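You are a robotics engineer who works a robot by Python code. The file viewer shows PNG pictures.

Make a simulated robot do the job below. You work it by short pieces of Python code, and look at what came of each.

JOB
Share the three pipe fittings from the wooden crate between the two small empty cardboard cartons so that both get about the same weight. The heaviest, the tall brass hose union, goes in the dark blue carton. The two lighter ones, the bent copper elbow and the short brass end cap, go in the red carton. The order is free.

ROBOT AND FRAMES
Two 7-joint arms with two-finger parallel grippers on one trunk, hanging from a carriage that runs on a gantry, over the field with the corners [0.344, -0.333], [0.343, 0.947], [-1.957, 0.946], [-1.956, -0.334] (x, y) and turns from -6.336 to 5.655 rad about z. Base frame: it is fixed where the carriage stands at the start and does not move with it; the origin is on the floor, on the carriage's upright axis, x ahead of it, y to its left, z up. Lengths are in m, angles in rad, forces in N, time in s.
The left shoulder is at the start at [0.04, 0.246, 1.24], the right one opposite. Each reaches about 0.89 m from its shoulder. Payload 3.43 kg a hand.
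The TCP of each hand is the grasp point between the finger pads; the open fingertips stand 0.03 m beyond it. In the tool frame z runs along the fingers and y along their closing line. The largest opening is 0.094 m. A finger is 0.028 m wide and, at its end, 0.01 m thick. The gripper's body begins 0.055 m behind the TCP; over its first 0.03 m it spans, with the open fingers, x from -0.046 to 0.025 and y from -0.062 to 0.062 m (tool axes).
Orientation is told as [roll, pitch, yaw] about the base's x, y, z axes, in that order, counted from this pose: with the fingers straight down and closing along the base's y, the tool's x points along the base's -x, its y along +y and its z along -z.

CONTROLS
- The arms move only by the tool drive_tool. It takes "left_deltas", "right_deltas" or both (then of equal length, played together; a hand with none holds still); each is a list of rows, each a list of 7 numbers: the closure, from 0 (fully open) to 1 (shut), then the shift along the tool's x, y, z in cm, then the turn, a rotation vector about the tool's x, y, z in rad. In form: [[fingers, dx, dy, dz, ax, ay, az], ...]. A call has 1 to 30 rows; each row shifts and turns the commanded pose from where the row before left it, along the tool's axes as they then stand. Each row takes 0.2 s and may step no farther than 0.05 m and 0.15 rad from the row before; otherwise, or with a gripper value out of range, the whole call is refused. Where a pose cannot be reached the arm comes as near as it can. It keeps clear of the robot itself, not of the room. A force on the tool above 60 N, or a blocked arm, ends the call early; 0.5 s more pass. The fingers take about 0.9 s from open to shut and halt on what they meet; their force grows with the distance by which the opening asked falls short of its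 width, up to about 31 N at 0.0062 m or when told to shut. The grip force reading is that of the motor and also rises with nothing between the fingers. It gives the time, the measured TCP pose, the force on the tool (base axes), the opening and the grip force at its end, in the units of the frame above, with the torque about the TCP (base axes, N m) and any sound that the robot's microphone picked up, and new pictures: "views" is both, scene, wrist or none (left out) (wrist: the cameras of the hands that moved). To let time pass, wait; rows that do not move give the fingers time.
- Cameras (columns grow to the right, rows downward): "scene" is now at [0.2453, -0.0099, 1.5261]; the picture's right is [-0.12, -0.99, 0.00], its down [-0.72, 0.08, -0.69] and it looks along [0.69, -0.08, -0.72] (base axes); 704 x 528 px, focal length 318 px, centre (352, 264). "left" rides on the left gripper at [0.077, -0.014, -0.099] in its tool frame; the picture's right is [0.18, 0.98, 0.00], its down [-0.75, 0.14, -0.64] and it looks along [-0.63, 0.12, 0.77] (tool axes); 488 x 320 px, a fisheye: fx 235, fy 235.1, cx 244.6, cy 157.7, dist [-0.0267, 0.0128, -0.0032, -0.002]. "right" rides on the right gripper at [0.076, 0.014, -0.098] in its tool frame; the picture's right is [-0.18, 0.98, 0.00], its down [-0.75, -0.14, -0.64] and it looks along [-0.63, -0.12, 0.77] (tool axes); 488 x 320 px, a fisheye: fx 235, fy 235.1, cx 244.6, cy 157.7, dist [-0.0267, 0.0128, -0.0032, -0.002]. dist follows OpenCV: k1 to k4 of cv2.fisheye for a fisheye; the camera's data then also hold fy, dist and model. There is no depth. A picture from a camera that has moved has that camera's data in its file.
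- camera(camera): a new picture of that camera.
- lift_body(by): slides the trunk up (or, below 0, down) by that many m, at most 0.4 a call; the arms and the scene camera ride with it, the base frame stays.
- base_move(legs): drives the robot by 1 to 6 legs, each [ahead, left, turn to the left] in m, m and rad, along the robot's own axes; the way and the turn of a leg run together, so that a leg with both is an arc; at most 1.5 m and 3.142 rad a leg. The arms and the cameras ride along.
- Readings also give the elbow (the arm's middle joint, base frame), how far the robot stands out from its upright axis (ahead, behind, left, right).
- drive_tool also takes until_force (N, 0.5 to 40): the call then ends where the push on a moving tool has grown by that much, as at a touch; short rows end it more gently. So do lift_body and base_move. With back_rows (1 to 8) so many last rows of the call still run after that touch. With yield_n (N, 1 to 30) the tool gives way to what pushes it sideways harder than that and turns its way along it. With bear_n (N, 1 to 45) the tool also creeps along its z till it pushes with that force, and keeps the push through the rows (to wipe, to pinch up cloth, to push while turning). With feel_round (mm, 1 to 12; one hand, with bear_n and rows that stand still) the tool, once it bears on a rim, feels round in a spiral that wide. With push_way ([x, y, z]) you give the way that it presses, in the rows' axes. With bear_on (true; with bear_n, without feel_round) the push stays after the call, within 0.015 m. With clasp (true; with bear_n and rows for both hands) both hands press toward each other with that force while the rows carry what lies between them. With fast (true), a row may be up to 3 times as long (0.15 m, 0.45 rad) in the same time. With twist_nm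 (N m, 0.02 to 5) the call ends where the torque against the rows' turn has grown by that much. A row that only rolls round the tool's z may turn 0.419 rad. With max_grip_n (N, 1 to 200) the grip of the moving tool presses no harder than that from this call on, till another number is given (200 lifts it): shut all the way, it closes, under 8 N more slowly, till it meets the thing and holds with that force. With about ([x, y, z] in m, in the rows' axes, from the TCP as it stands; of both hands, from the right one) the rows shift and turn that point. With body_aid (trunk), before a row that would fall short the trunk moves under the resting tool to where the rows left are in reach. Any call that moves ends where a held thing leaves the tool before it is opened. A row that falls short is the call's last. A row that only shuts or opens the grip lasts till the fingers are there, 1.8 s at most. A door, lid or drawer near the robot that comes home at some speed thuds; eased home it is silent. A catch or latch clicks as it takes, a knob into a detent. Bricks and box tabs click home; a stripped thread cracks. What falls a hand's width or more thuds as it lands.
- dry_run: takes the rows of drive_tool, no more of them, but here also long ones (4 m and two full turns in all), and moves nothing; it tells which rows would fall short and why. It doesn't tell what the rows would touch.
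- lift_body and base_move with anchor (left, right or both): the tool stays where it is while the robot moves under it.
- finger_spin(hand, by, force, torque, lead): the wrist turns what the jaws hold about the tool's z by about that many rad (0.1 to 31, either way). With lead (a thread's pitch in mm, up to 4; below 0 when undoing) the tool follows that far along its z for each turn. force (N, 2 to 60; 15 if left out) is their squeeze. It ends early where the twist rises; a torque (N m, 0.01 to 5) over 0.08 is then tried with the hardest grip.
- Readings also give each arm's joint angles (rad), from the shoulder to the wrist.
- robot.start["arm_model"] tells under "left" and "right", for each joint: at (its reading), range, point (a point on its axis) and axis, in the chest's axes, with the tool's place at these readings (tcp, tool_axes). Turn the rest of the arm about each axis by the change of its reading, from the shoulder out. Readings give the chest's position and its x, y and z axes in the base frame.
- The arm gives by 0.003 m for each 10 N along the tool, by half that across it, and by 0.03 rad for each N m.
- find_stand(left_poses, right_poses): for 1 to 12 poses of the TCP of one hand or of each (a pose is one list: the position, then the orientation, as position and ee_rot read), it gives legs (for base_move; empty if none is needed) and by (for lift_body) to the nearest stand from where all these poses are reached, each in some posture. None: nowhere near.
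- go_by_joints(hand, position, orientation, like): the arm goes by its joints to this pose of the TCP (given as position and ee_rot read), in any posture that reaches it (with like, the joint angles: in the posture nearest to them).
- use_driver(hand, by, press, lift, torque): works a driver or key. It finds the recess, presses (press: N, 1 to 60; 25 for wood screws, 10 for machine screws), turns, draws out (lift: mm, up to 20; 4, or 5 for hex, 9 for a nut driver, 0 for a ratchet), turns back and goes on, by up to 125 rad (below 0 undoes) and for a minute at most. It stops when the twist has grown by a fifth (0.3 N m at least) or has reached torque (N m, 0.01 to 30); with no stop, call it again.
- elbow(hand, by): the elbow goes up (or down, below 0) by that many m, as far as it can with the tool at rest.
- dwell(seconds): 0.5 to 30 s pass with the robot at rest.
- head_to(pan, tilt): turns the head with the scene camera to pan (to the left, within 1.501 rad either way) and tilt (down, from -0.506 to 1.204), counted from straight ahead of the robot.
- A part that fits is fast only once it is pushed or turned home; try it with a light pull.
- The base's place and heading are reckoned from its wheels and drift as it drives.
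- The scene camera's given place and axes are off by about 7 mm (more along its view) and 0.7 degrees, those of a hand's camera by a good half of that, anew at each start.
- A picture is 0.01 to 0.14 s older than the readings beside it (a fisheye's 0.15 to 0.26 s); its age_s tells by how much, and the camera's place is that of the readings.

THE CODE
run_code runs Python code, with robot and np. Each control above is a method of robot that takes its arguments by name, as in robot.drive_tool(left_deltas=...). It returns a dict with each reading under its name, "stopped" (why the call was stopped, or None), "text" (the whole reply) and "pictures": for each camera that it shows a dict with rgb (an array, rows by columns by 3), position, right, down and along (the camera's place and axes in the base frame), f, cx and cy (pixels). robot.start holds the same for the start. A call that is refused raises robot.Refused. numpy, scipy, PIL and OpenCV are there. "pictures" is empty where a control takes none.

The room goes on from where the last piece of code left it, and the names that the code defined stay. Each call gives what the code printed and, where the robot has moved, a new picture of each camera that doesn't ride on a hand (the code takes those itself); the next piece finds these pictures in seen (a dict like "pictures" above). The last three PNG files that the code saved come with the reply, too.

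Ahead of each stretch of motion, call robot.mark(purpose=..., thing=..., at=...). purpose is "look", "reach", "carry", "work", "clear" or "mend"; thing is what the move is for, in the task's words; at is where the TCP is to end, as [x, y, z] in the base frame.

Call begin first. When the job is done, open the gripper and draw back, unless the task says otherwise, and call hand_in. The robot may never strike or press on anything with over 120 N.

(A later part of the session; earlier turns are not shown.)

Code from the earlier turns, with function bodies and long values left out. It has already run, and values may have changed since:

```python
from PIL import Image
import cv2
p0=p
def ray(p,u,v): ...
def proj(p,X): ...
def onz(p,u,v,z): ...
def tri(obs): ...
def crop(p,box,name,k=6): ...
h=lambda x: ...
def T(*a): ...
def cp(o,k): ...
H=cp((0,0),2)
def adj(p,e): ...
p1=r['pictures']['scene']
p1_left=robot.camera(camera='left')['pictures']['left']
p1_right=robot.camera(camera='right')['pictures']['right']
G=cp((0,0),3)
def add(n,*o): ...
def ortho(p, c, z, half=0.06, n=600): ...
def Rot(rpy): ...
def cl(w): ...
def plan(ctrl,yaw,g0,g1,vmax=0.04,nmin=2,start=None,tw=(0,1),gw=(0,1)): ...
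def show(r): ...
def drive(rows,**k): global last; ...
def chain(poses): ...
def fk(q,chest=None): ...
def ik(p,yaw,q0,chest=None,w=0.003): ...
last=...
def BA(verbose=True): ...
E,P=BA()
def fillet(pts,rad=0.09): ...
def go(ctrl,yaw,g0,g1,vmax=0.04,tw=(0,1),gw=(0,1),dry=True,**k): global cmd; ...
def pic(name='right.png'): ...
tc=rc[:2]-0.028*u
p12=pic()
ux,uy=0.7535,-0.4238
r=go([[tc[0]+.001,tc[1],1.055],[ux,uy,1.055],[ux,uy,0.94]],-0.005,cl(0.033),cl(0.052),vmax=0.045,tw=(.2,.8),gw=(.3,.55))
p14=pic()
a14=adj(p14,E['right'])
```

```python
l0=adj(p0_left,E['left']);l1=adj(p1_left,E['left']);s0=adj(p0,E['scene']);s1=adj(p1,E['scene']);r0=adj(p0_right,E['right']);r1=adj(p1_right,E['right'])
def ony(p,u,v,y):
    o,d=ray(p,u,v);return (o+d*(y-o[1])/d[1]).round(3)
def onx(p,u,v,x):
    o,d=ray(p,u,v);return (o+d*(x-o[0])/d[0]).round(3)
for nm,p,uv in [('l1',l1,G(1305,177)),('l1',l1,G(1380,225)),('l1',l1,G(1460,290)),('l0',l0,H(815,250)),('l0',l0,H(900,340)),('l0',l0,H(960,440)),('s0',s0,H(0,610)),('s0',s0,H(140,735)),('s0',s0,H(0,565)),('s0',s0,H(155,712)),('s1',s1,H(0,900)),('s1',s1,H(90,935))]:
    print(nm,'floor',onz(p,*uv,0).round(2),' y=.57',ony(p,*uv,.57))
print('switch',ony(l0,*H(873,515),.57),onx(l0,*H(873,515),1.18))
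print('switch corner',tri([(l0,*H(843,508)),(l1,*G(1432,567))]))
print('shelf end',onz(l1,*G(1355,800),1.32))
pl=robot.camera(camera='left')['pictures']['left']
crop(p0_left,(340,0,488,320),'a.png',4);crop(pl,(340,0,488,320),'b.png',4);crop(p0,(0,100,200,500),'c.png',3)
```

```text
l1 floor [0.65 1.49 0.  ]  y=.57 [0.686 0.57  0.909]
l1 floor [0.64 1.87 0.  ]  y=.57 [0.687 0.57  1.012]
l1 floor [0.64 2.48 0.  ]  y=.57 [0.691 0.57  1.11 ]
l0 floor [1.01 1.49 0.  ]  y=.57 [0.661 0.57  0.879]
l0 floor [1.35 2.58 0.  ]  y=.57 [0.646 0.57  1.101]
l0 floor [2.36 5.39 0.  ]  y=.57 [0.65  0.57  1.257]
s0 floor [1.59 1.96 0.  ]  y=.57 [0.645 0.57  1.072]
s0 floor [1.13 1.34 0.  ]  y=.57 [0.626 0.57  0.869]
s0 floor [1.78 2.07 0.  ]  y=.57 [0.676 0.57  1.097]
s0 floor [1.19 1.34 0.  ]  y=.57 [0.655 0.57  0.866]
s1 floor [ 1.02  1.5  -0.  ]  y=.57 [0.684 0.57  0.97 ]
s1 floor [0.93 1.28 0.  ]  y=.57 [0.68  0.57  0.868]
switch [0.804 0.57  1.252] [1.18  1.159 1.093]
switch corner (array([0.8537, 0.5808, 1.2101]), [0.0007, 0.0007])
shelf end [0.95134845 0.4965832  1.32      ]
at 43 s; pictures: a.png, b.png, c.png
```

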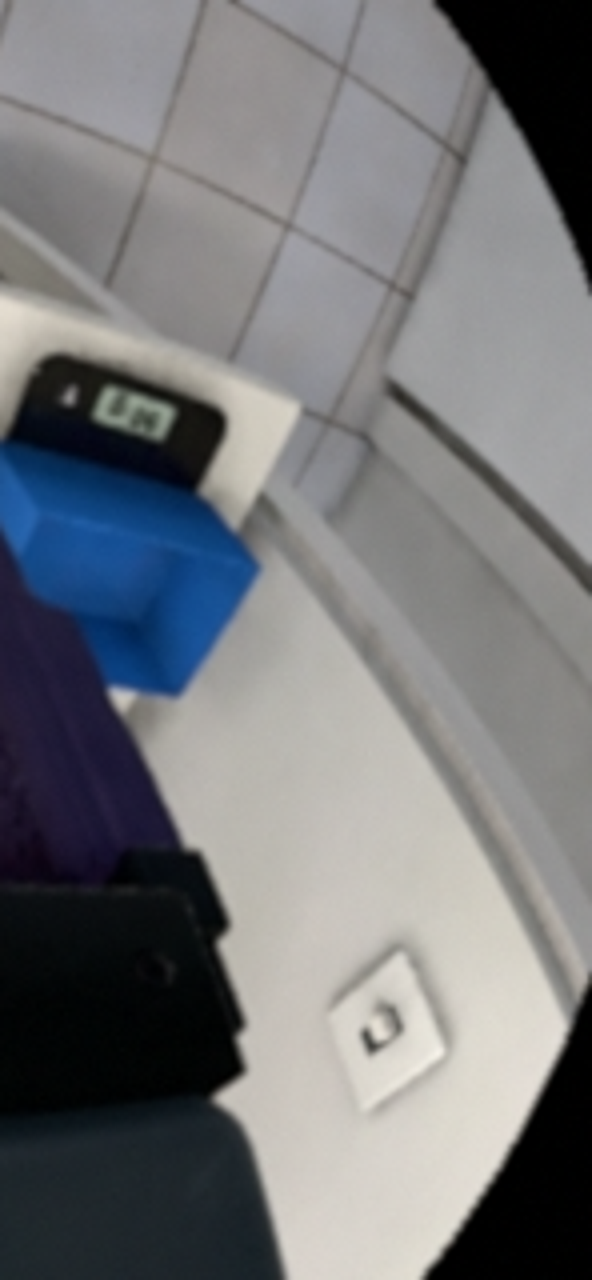

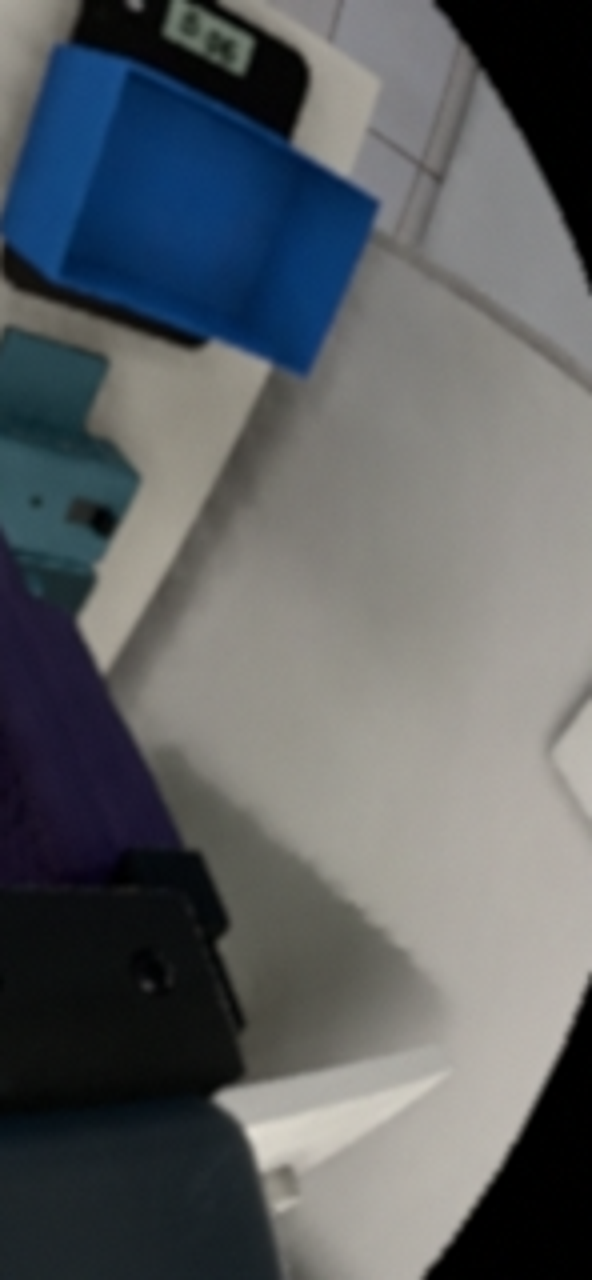

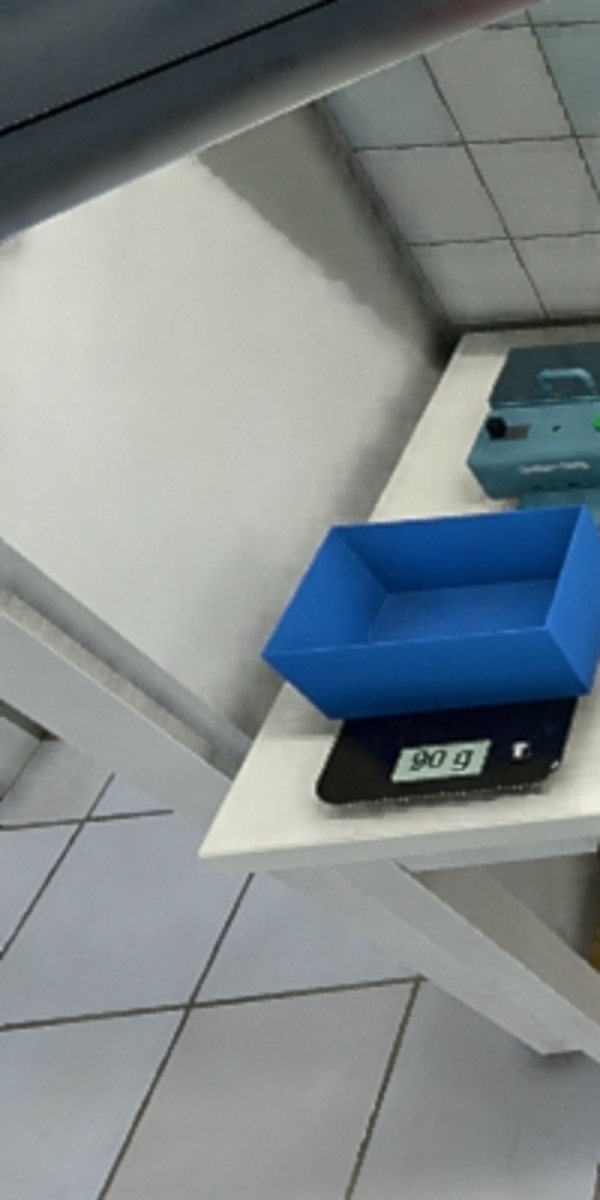

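```python
r=go([[0.752,-0.4236,0.9203]],-0.005,cl(0.052),cl(0.052),vmax=0.008,until_force=4)
r=drive([[1,0,0,0,0,0,0]],views='none',max_grip_n=16)
p15=pic('grip.png')
bc=np.mean([P[k] for k in ['blue_nl_t','blue_fl_t','blue_fr_t','blue_nr_t']],0);print(bc)
def Rz(a): return np.array([[np.cos(a),-np.sin(a)],[np.sin(a),np.cos(a)]])
def sim(leg,hand):
    b=np.array(last['robot x, y, heading'][:2]);rel=np.array(hand)-b;th=0;cw=9;cs=9
    for i in range(200):
        b=b+Rz(th+leg[2]/400)@np.array(leg[:2])/200;th+=leg[2]/200
        for q in ([.532,.04],[.47,0],[.24,.166]):
            w=b+Rz(th)@q;cw=min(cw,np.hypot(max(0,.66-w[0]),max(0,.56-w[1]))-.07)
        cs=min(cs,.955-(b+Rz(th)@rel)[0]-.06)
    print(leg,'base',b.round(3),'wall',round(cw,3),'shelf',round(cs,3),'hand',(b+Rz(th)@rel).round(3),'target rel',(Rz(-th)@(bc[:2]-b)).round(3))
for leg in ([-.16,.08,1.2],[-.14,.12,1.1],[-.14,.14,1.15],[-.13,.17,1.1],[-.12,.2,1.05]):
    sim(leg,[.752,-.4236]);sim(leg,[.752,-.36])
```

```text
{'stopped': None, 'clock': 44.0, 'right_position': [0.7515, -0.4228, 0.9208], 'right_ee_rot': [0.001, 0.002, -0.004], 'right_contact_force': [0.0, -0.5, 0.0], 'right_width': 0.0518, 'right_grip_force': 0.0, 'right_joint angles': [1.874, 1.004, -2.234, 1.447, -1.189, 0.211, 2.002], 'right_elbow': [0.484, -0.468, 1.2856], 'chest position': [0.2478, 0.0495, 1.2414]}
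  > right joints allow a turn about the tool's z of: [1.047, -5.061]
{'stopped': None, 'clock': 45.5, 'right_position': [0.7515, -0.4229, 0.9207], 'right_ee_rot': [0.001, 0.002, -0.006], 'right_contact_force': [-0.4, 0.5, -0.1], 'right_width': 0.0311, 'right_grip_force': 15.0, 'right_joint angles': [1.874, 1.004, -2.234, 1.447, -1.189, 0.211, 2.002], 'right_elbow': [0.484, -0.468, 1.2856], 'chest position': [0.2479, 0.0494, 1.2414]}
  > right joints allow a turn about the tool's z of: [1.047, -5.061]
[0.72982594 0.3978442  0.97730532]
[-0.16, 0.08, 1.2] base [0.082 0.029] wall 0.107 shelf 0.048 hand [0.707 0.326] target rel [ 0.579 -0.47 ]
[-0.16, 0.08, 1.2] base [0.082 0.029] wall 0.107 shelf 0.079 hand [0.648 0.349] target rel [ 0.579 -0.47 ]
[-0.14, 0.12, 1.1] base [0.076 0.079] wall 0.089 shelf 0.051 hand [0.728 0.312] target rel [ 0.58  -0.439]
[-0.14, 0.12, 1.1] base [0.076 0.079] wall 0.089 shelf 0.08 hand [0.671 0.341] target rel [ 0.58  -0.439]
[-0.14, 0.14, 1.15] base [0.066 0.091] wall 0.082 shelf 0.05 hand [0.705 0.356] target rel [ 0.551 -0.481]
[-0.14, 0.14, 1.15] base [0.066 0.091] wall 0.082 shelf 0.079 hand [0.647 0.382] target rel [ 0.551 -0.481]
[-0.13, 0.17, 1.1] base [0.059 0.125] wall 0.07 shelf 0.052 hand [0.711 0.358] target rel [ 0.548 -0.474]
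[-0.13, 0.17, 1.1] base [0.059 0.125] wall 0.07 shelf 0.08 hand [0.654 0.387] target rel [ 0.548 -0.474]
[-0.12, 0.2, 1.05] base [0.054 0.16 ] wall 0.057 shelf 0.055 hand [0.717 0.36 ] target rel [ 0.543 -0.468]
[-0.12, 0.2, 1.05] base [0.054 0.16 ] wall 0.057 shelf 0.082 hand [0.661 0.391] target rel [ 0.543 -0.468]
at 45 s; pictures: scene, grip.png
```

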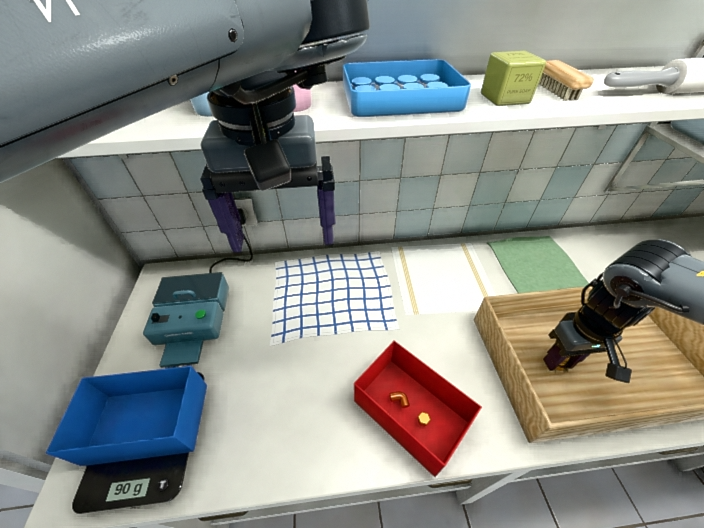

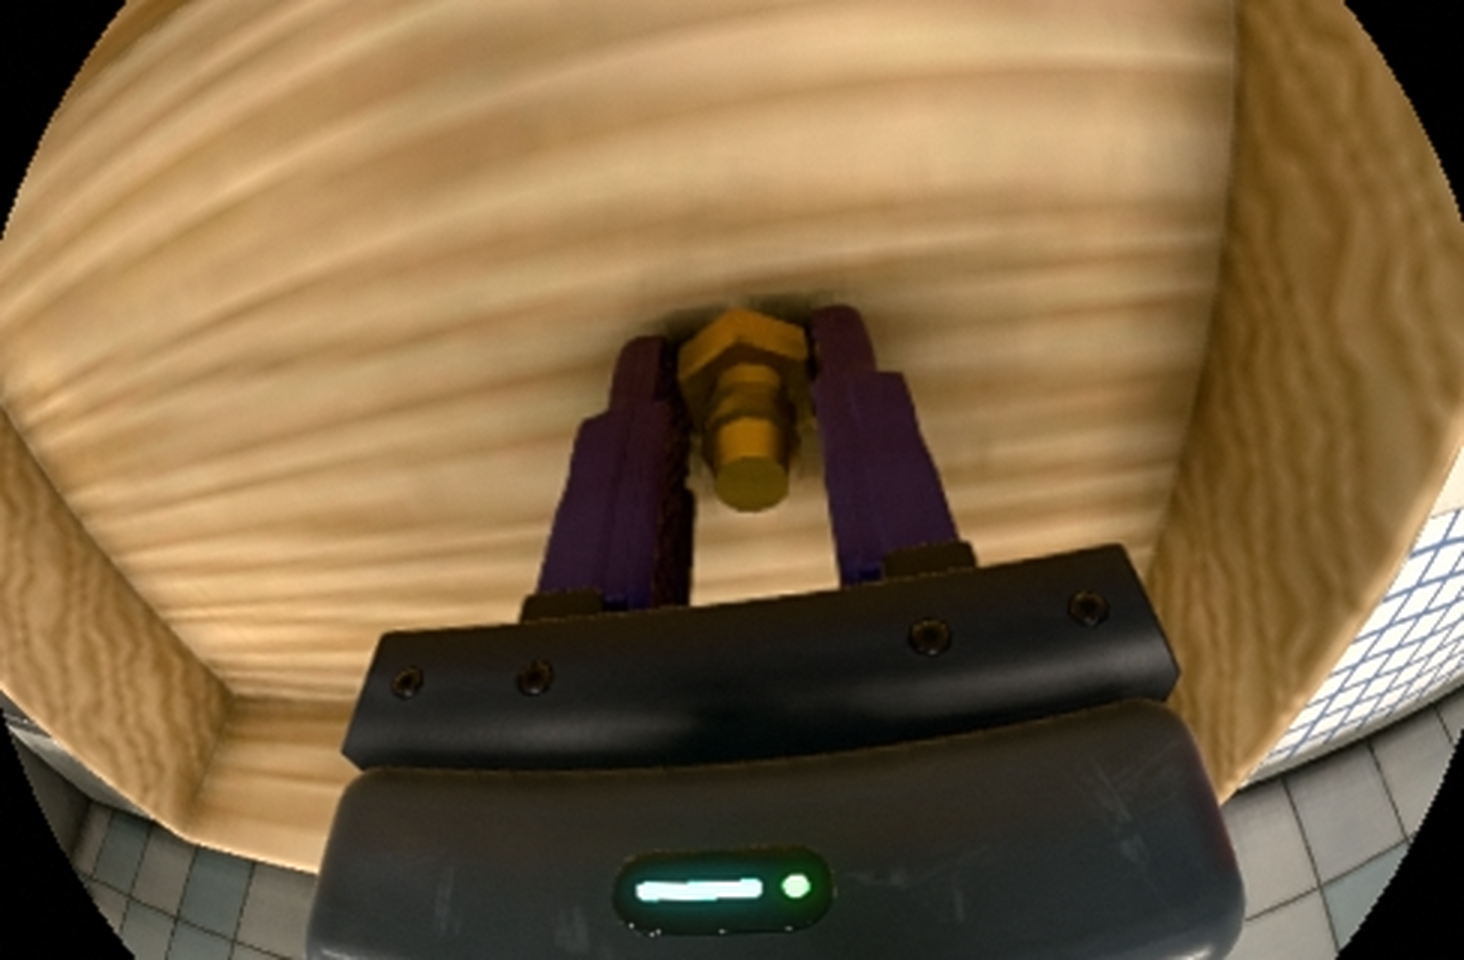

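```python
robot.mark(purpose='carry',thing='tall brass hose union',at=[float(bc[0]),float(bc[1]),0.933])
r=go([[0.752,-0.4236,1.0],[0.74,-0.385,1.065]],-0.75,1,1,vmax=0.022,tw=(.1,1))
p16=pic()
sim([-.16,.08,1.18],[.74,-.385])
```

```text
{'stopped': None, 'clock': 47.6, 'right_position': [0.7384, -0.3854, 1.0648], 'right_ee_rot': [-0.002, 0.001, -0.746], 'right_contact_force': [0.5, -0.1, -0.7], 'right_width': 0.0307, 'right_grip_force': 14.5, 'right_joint angles': [2.208, 0.993, -2.222, 1.606, -1.464, 0.328, 2.834], 'right_elbow': [0.4626, -0.4695, 1.349], 'chest position': [0.2479, 0.0495, 1.2409]}
  > right joints allow a turn about the tool's z of: [0.175, -5.76]
[-0.16, 0.08, 1.18] base [0.081 0.031] wall 0.108 shelf 0.079 hand [0.672 0.318] target rel [ 0.587 -0.46 ]
at 48 s; pictures: scene, right.png
```

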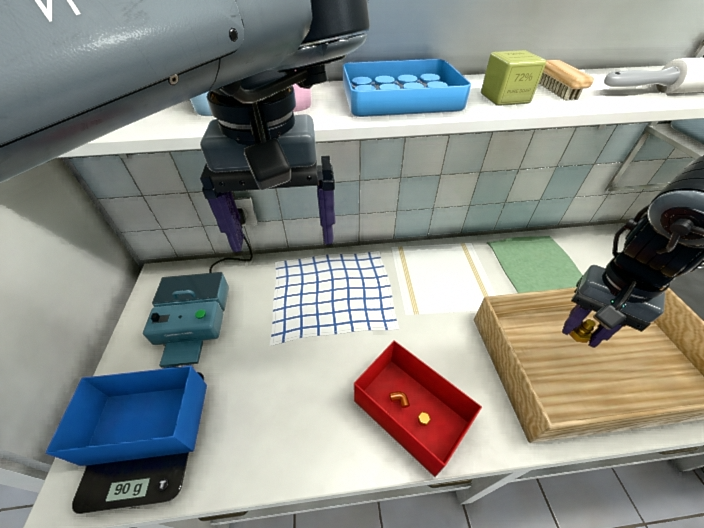

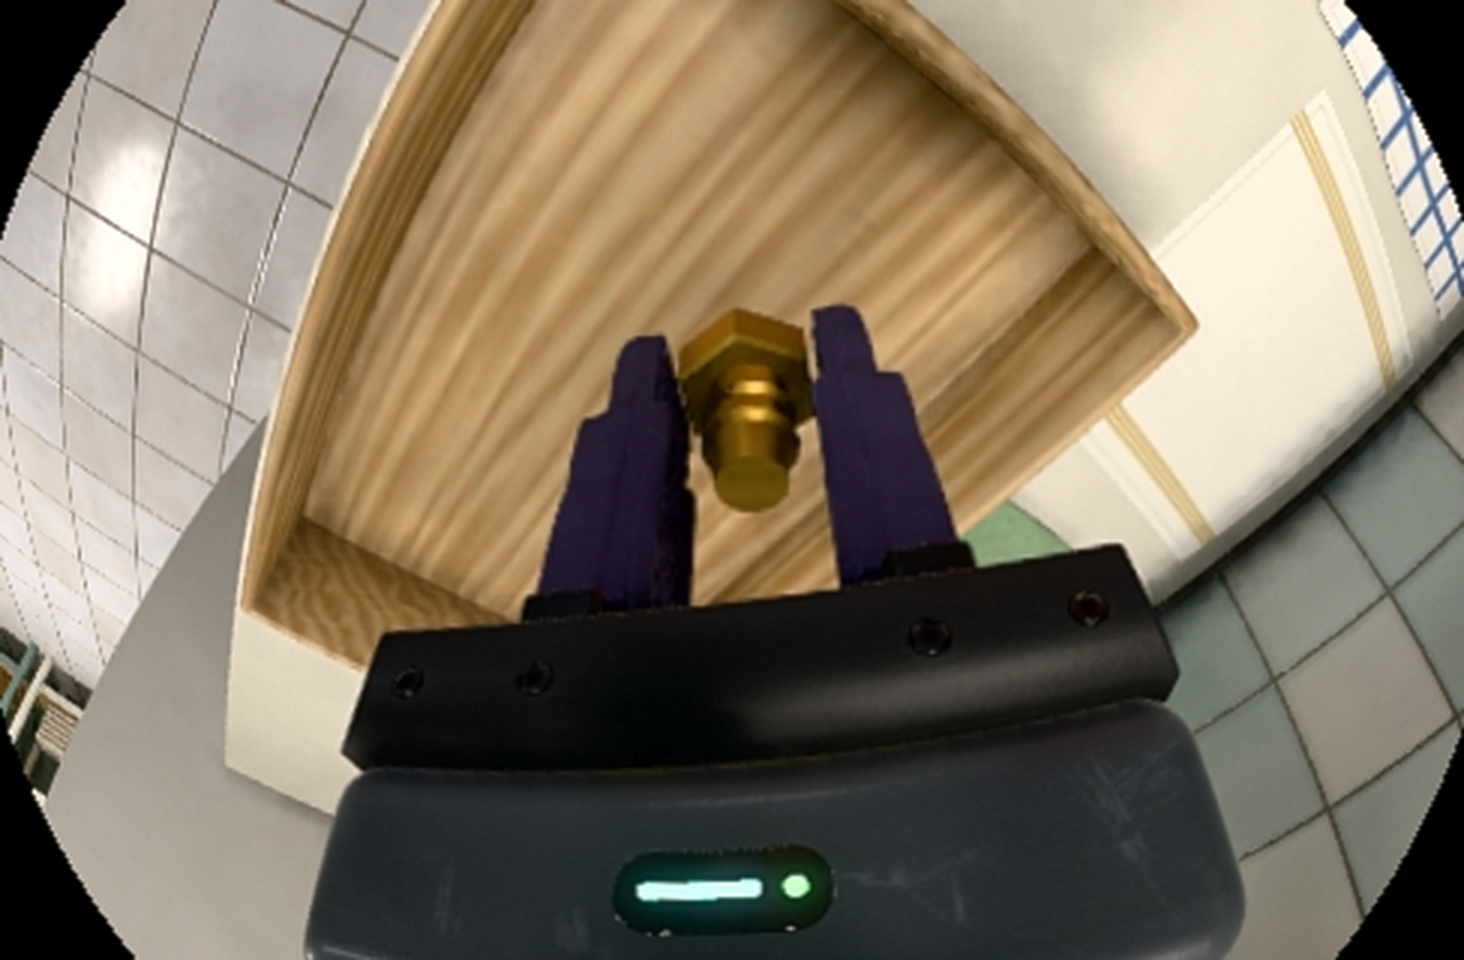

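```python
last=robot.base_move(legs=[[-0.16,0.08,1.19]]);print(last['text'])
p17=pic();s17=last['pictures']['scene']
def overlay(p,e,k,name):
    q=adj(p,e);im=np.array(Image.fromarray(p['rgb']).resize((p['rgb'].shape[1]*k,p['rgb'].shape[0]*k),Image.LANCZOS))
    for n in ['blue_nl_t','blue_fl_t','blue_fr_t','blue_nr_t']:
        uv=(proj(q,P[n])+.5)*k-.5;cv2.circle(im,(int(uv[0]),int(uv[1])),5,(255,255,0),1)
    Image.fromarray(im).save(name)
overlay(p17,E['right'],3,'right.png');overlay(s17,E['scene'],2,'scene.png')
```

```text
clock: 51.1
left_position: [0.2326, 0.5384, 1.304]
left_ee_rot: [0.001, 0.0, 1.202]
left_contact_force: [0.6, -0.8, -0.5]
left_moment: [-0.02, 0.01, 0.03]
left_width: 0.0939
left_grip_force: 0.1
left_joint angles: [2.55, -0.176, -2.468, 1.066, -1.295, 1.325, 2.512]
left_elbow: [0.0106, 0.3145, 1.5025]
right_position: [0.6584, 0.3293, 1.0643]
right_ee_rot: [-0.001, 0.002, 0.458]
right_contact_force: [0.4, 0.2, -0.3]
right_moment: [0.01, -0.02, -0.01]
right_width: 0.0307
right_grip_force: 14.7
right_joint angles: [2.206, 0.995, -2.22, 1.606, -1.463, 0.326, 2.833]
right_elbow: [0.6371, 0.0422, 1.3453]
trunk travel left (down, up): [-0.714, 0.067]
robot x, y, heading: [0.0765, 0.0249, 1.203]
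stands out: [0.587, 0.094, 0.313, 0.596]
chest position: [0.0778, 0.0257, 1.2415]
chest axes: [[0.3603, 0.9328, 0.0], [-0.9328, 0.3603, -0.0001], [0.0, 0.0001, 1.0]]
head pan, tilt: [-0.115, 0.808]
at 51 s; pictures: scene, right.png, scene.png
```

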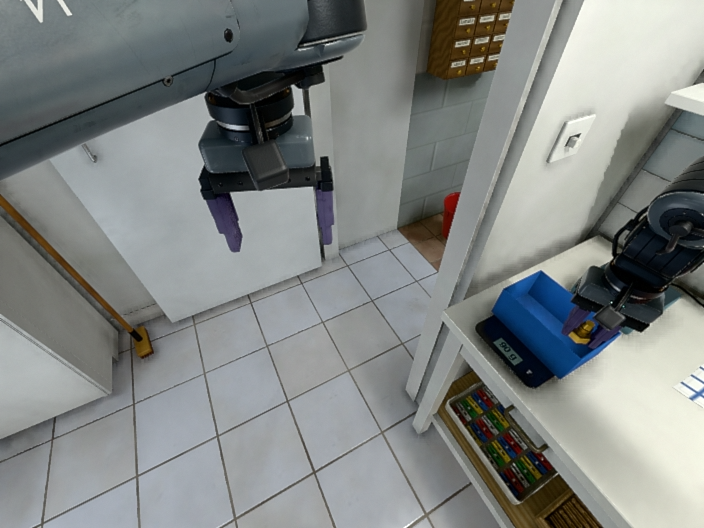

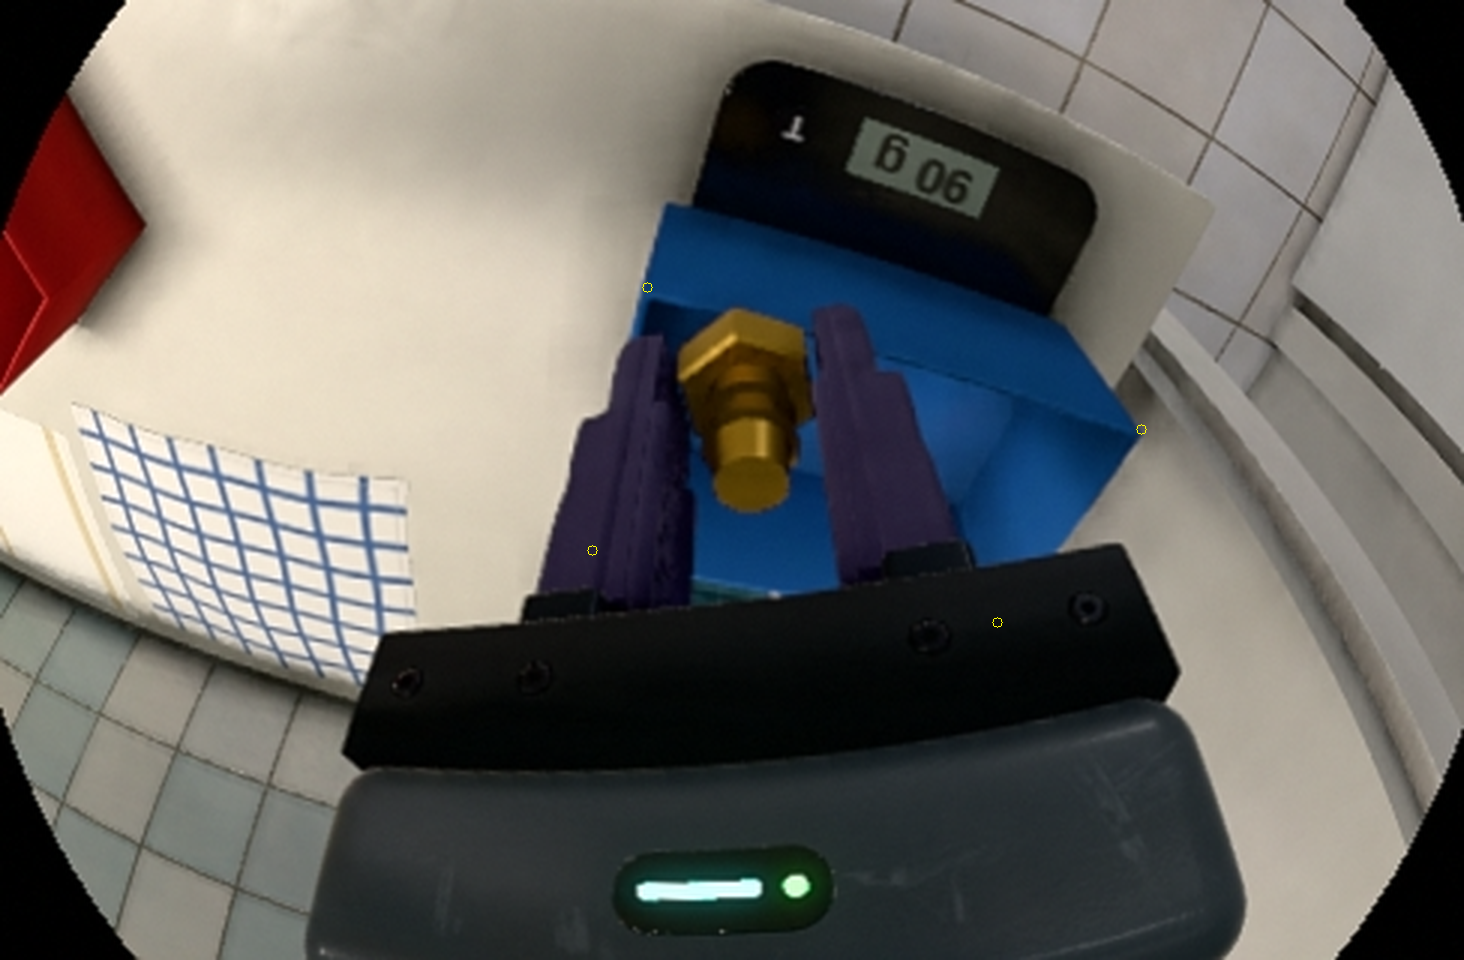

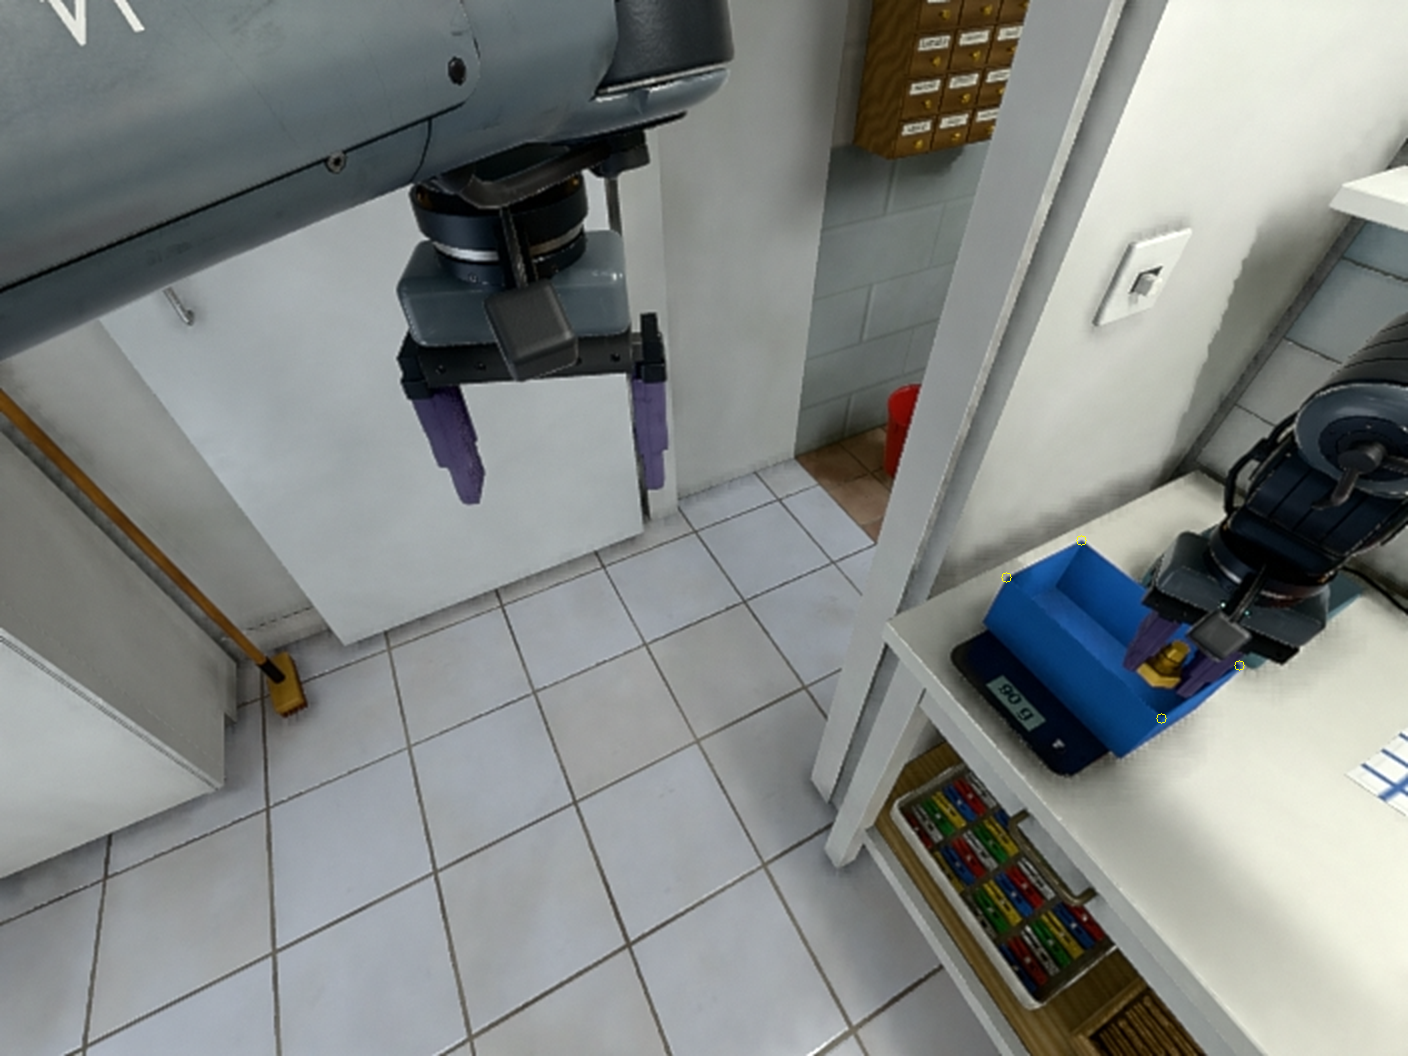

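```python
cmd=(last['right_position'],last['right_ee_rot'])
bx,by=0.731,0.394
try: r=go([[bx,by,1.064],[bx,by,0.947]],0.2,1,1,vmax=0.024,tw=(0,.55));yb=0.2
except RuntimeError as e:
    print(e);r=go([[bx,by,1.064],[bx,by,0.947]],0.35,1,1,vmax=0.024,tw=(0,.55));yb=0.35
assert not r['stopped']
r=drive([[1,0,0,.4,0,0,0]]*2+[[1,0,0,.15,0,0,0]]*7,until_force=2.5,views='none')
p18=pic()
s18=robot.camera(camera='scene')['pictures']['scene'];crop(s18,(460,250,630,400),'a.png',6)
```

```text
{'stopped': None, 'clock': 53.5, 'right_position': [0.7304, 0.3948, 0.9491], 'right_ee_rot': [0.001, 0.001, 0.199], 'right_contact_force': [0.2, -0.3, -0.6], 'right_width': 0.0307, 'right_grip_force': 14.6, 'right_joint angles': [1.803, 0.78, -2.189, 1.054, -1.25, 0.363, 2.857], 'right_elbow': [0.6183, 0.1337, 1.2811], 'chest position': [0.0772, 0.0267, 1.2426]}
  > right joints allow a turn about the tool's z of: [0.175, -5.934]
{'stopped': "stopped in row 7 (right hand): the force on the tool changed by as much as was asked; the commanded pose now lies on the row's line, as far along as the tool got", 'clock': 55.5, 'right_position': [0.7303, 0.3955, 0.9354], 'right_ee_rot': [0.001, 0.001, 0.199], 'right_contact_force': [0.2, 1.3, 1.7], 'right_width': 0.0307, 'right_grip_force': 14.4, 'right_joint angles': [1.768, 0.778, -2.176, 1.044, -1.227, 0.353, 2.859], 'right_elbow': [0.6171, 0.1378, 1.2778], 'chest position': [0.0782, 0.0257, 1.2433]}
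  > right joints allow a turn about the tool's z of: [0.175, -5.934]
  > stopped in row 7 (right hand): the force on the tool changed by as much as was asked; the commanded pose now lies on the row's line, as far along as the tool got
at 55 s; pictures: scene, right.png, a.png
```

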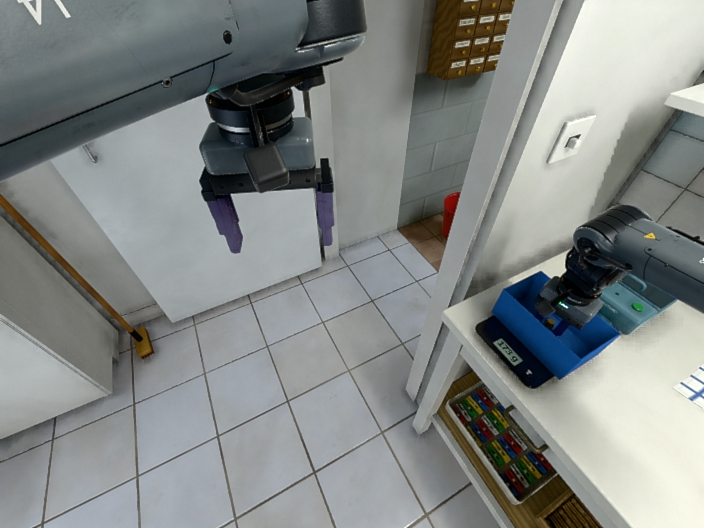

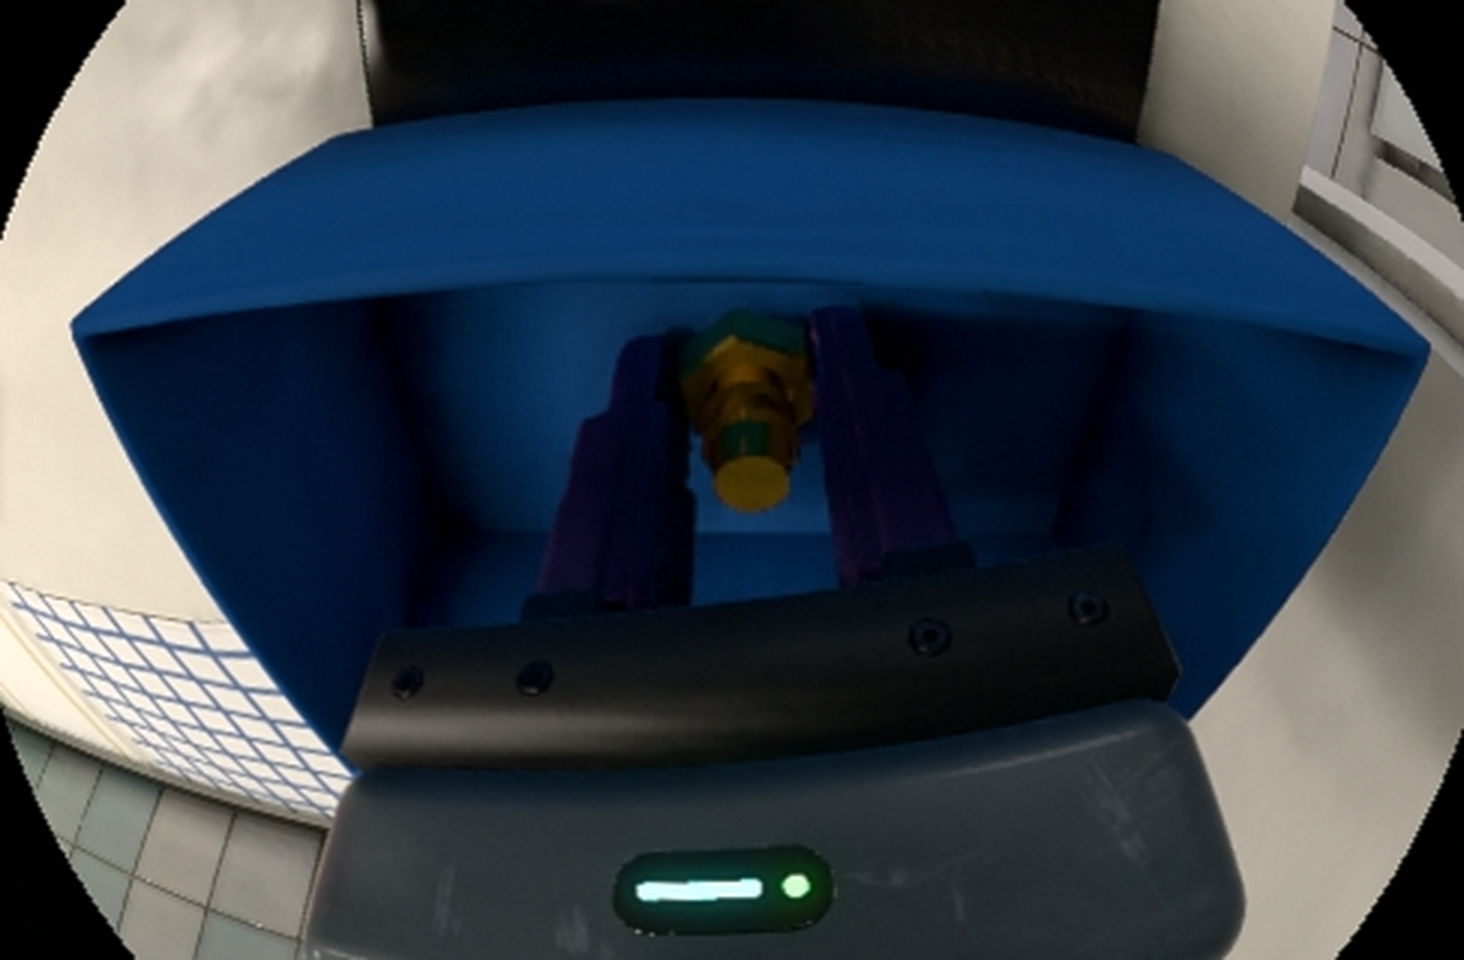

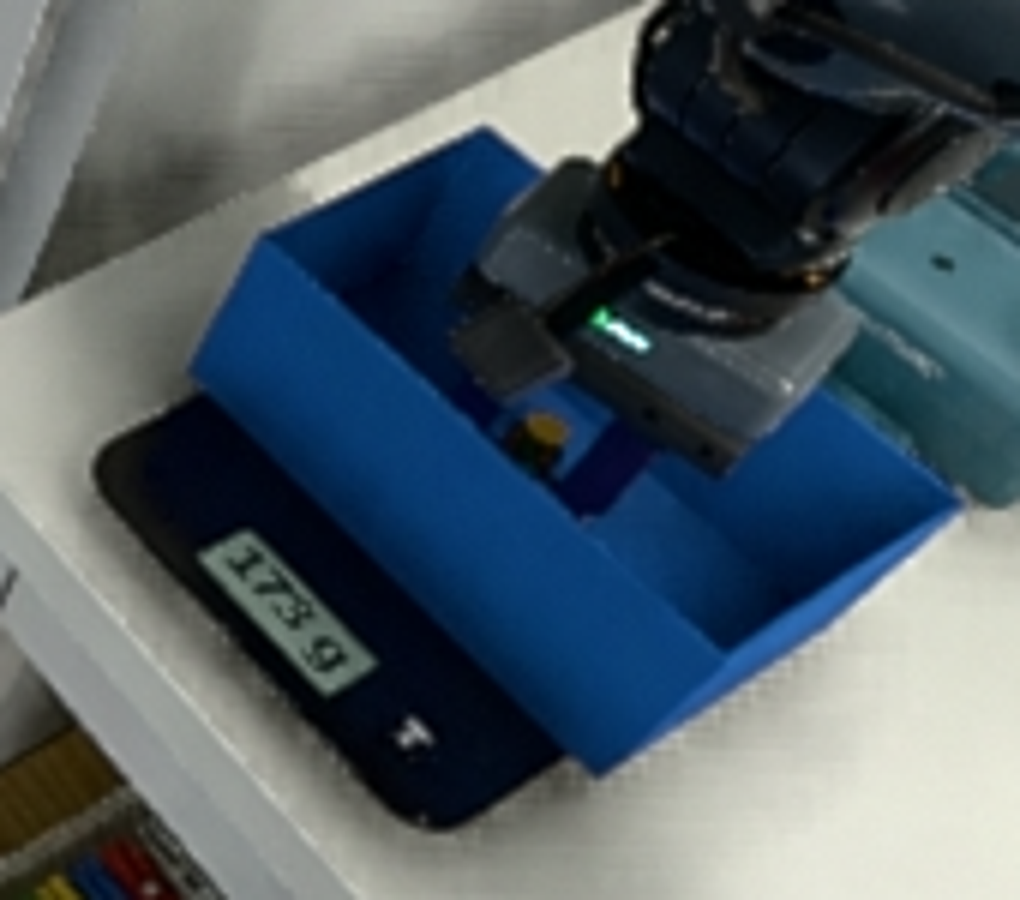

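```python
robot.mark(purpose='clear',thing='tall brass hose union',at=[0.69,0.28,1.12])
r=drive([[cl(0.052),0,0,0,0,0,0]],views='none')
assert r['right_width']>0.045
cmd=(last['right_position'],last['right_ee_rot'])
x,y,_=cmd[0]
r=go([[x,y,1.0],[x,y,1.09],[0.69,0.28,1.12]],0.2,cl(0.052),0,vmax=0.035,gw=(.35,.8))
p19=pic()
s19=robot.camera(camera='scene')['pictures']['scene'];crop(s19,(460,250,630,400),'a.png',6)
```

```text
{'stopped': None, 'clock': 56.2, 'right_position': [0.7313, 0.3937, 0.935], 'right_ee_rot': [0.001, 0.001, 0.199], 'right_contact_force': [0.2, -0.2, -1.0], 'right_width': 0.0517, 'right_grip_force': 0.1, 'right_joint angles': [1.768, 0.778, -2.176, 1.042, -1.227, 0.353, 2.855], 'right_elbow': [0.6185, 0.1354, 1.2765], 'chest position': [0.0782, 0.0257, 1.2433]}
  > right joints allow a turn about the tool's z of: [0.175, -5.934]
{'stopped': None, 'clock': 58.7, 'right_position': [0.6899, 0.281, 1.12], 'right_ee_rot': [-0.001, 0.003, 0.199], 'right_contact_force': [-0.5, 0.3, -0.2], 'right_width': 0.0937, 'right_grip_force': 0.0, 'right_joint angles': [2.567, 0.997, -2.562, 1.635, -1.461, 0.469, 2.985], 'right_elbow': [0.6253, -0.0027, 1.3918], 'chest position': [0.0766, 0.0264, 1.2403]}
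  > right joints allow a turn about the tool's z of: [0.0, -5.934]
at 59 s; pictures: scene, right.png, a.png
```

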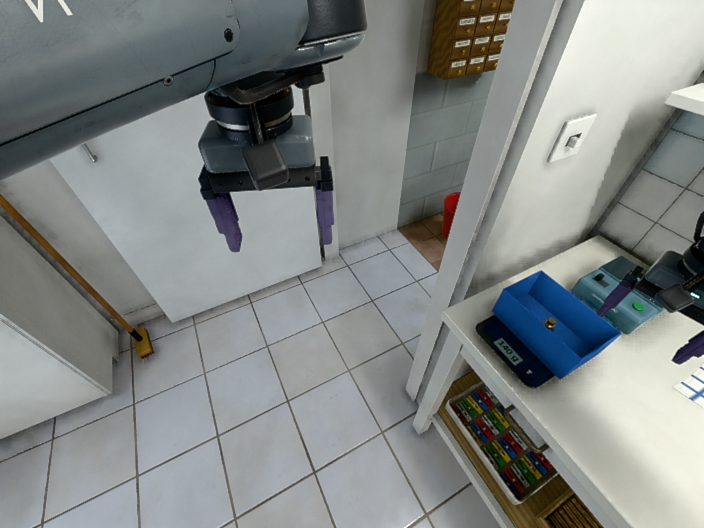

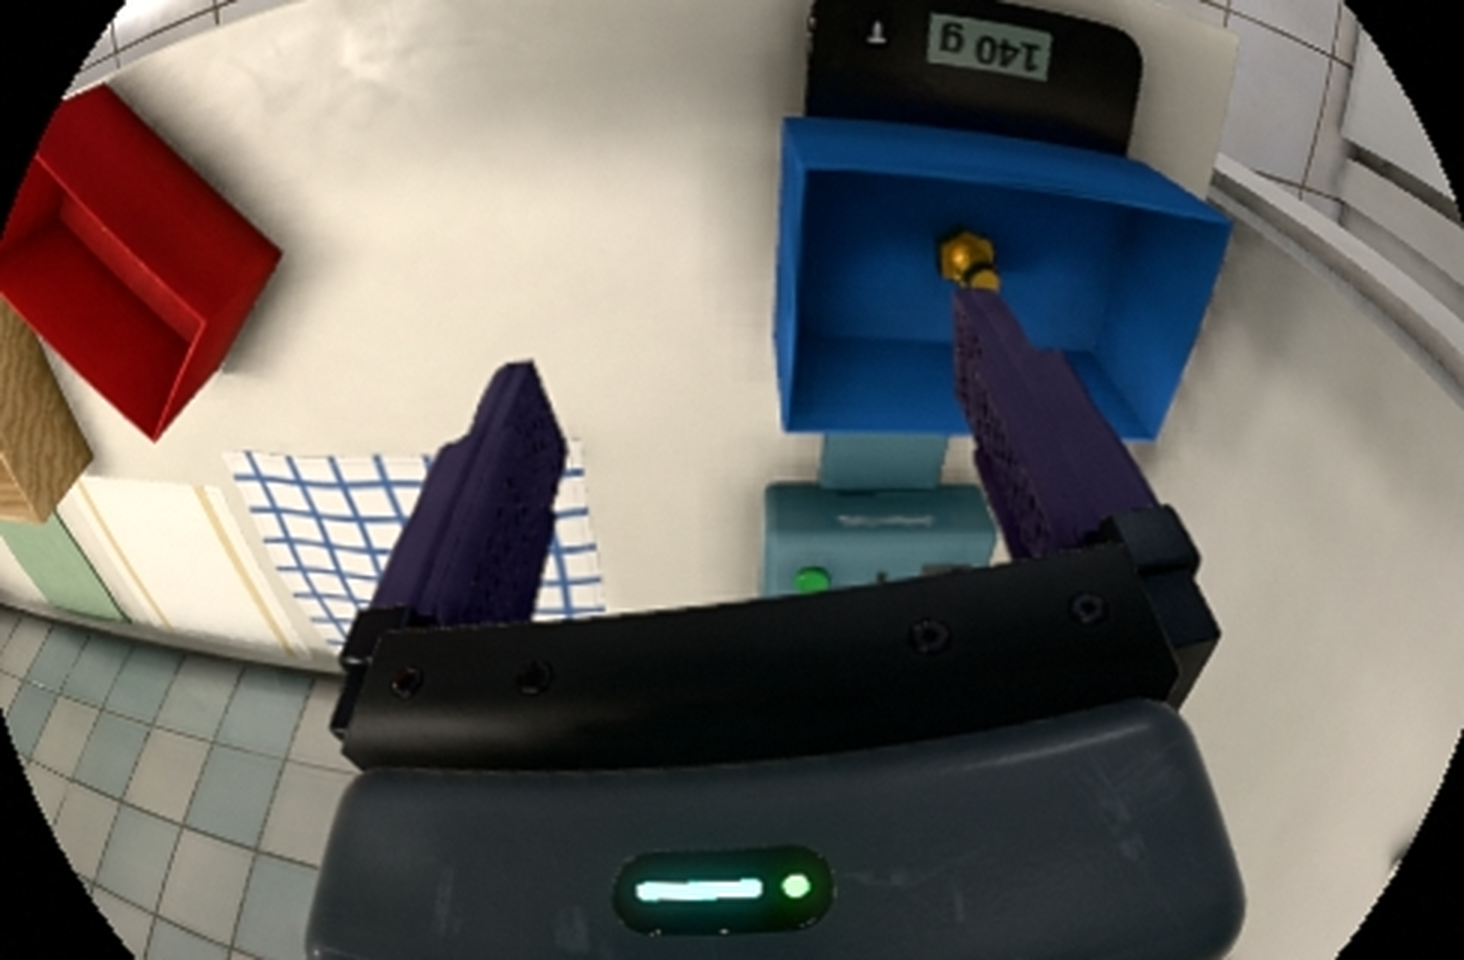

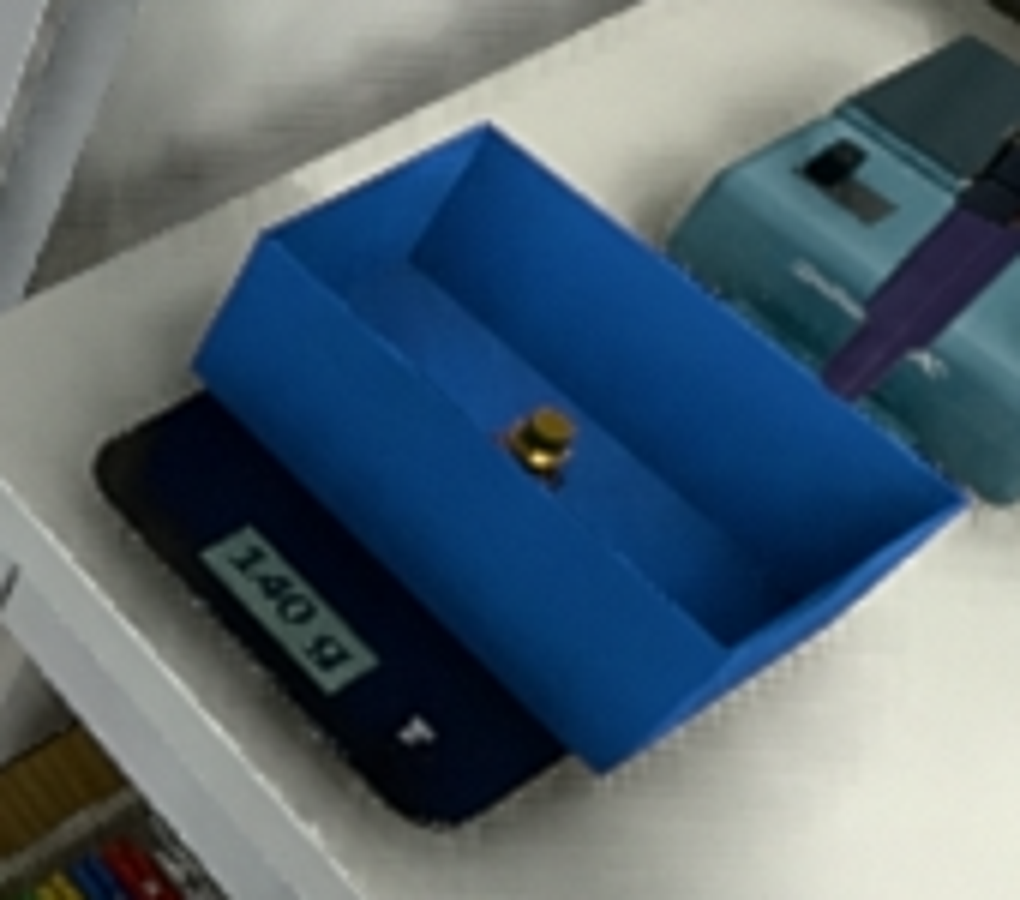

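Request:
hand_in()

```text
Handed in.
```

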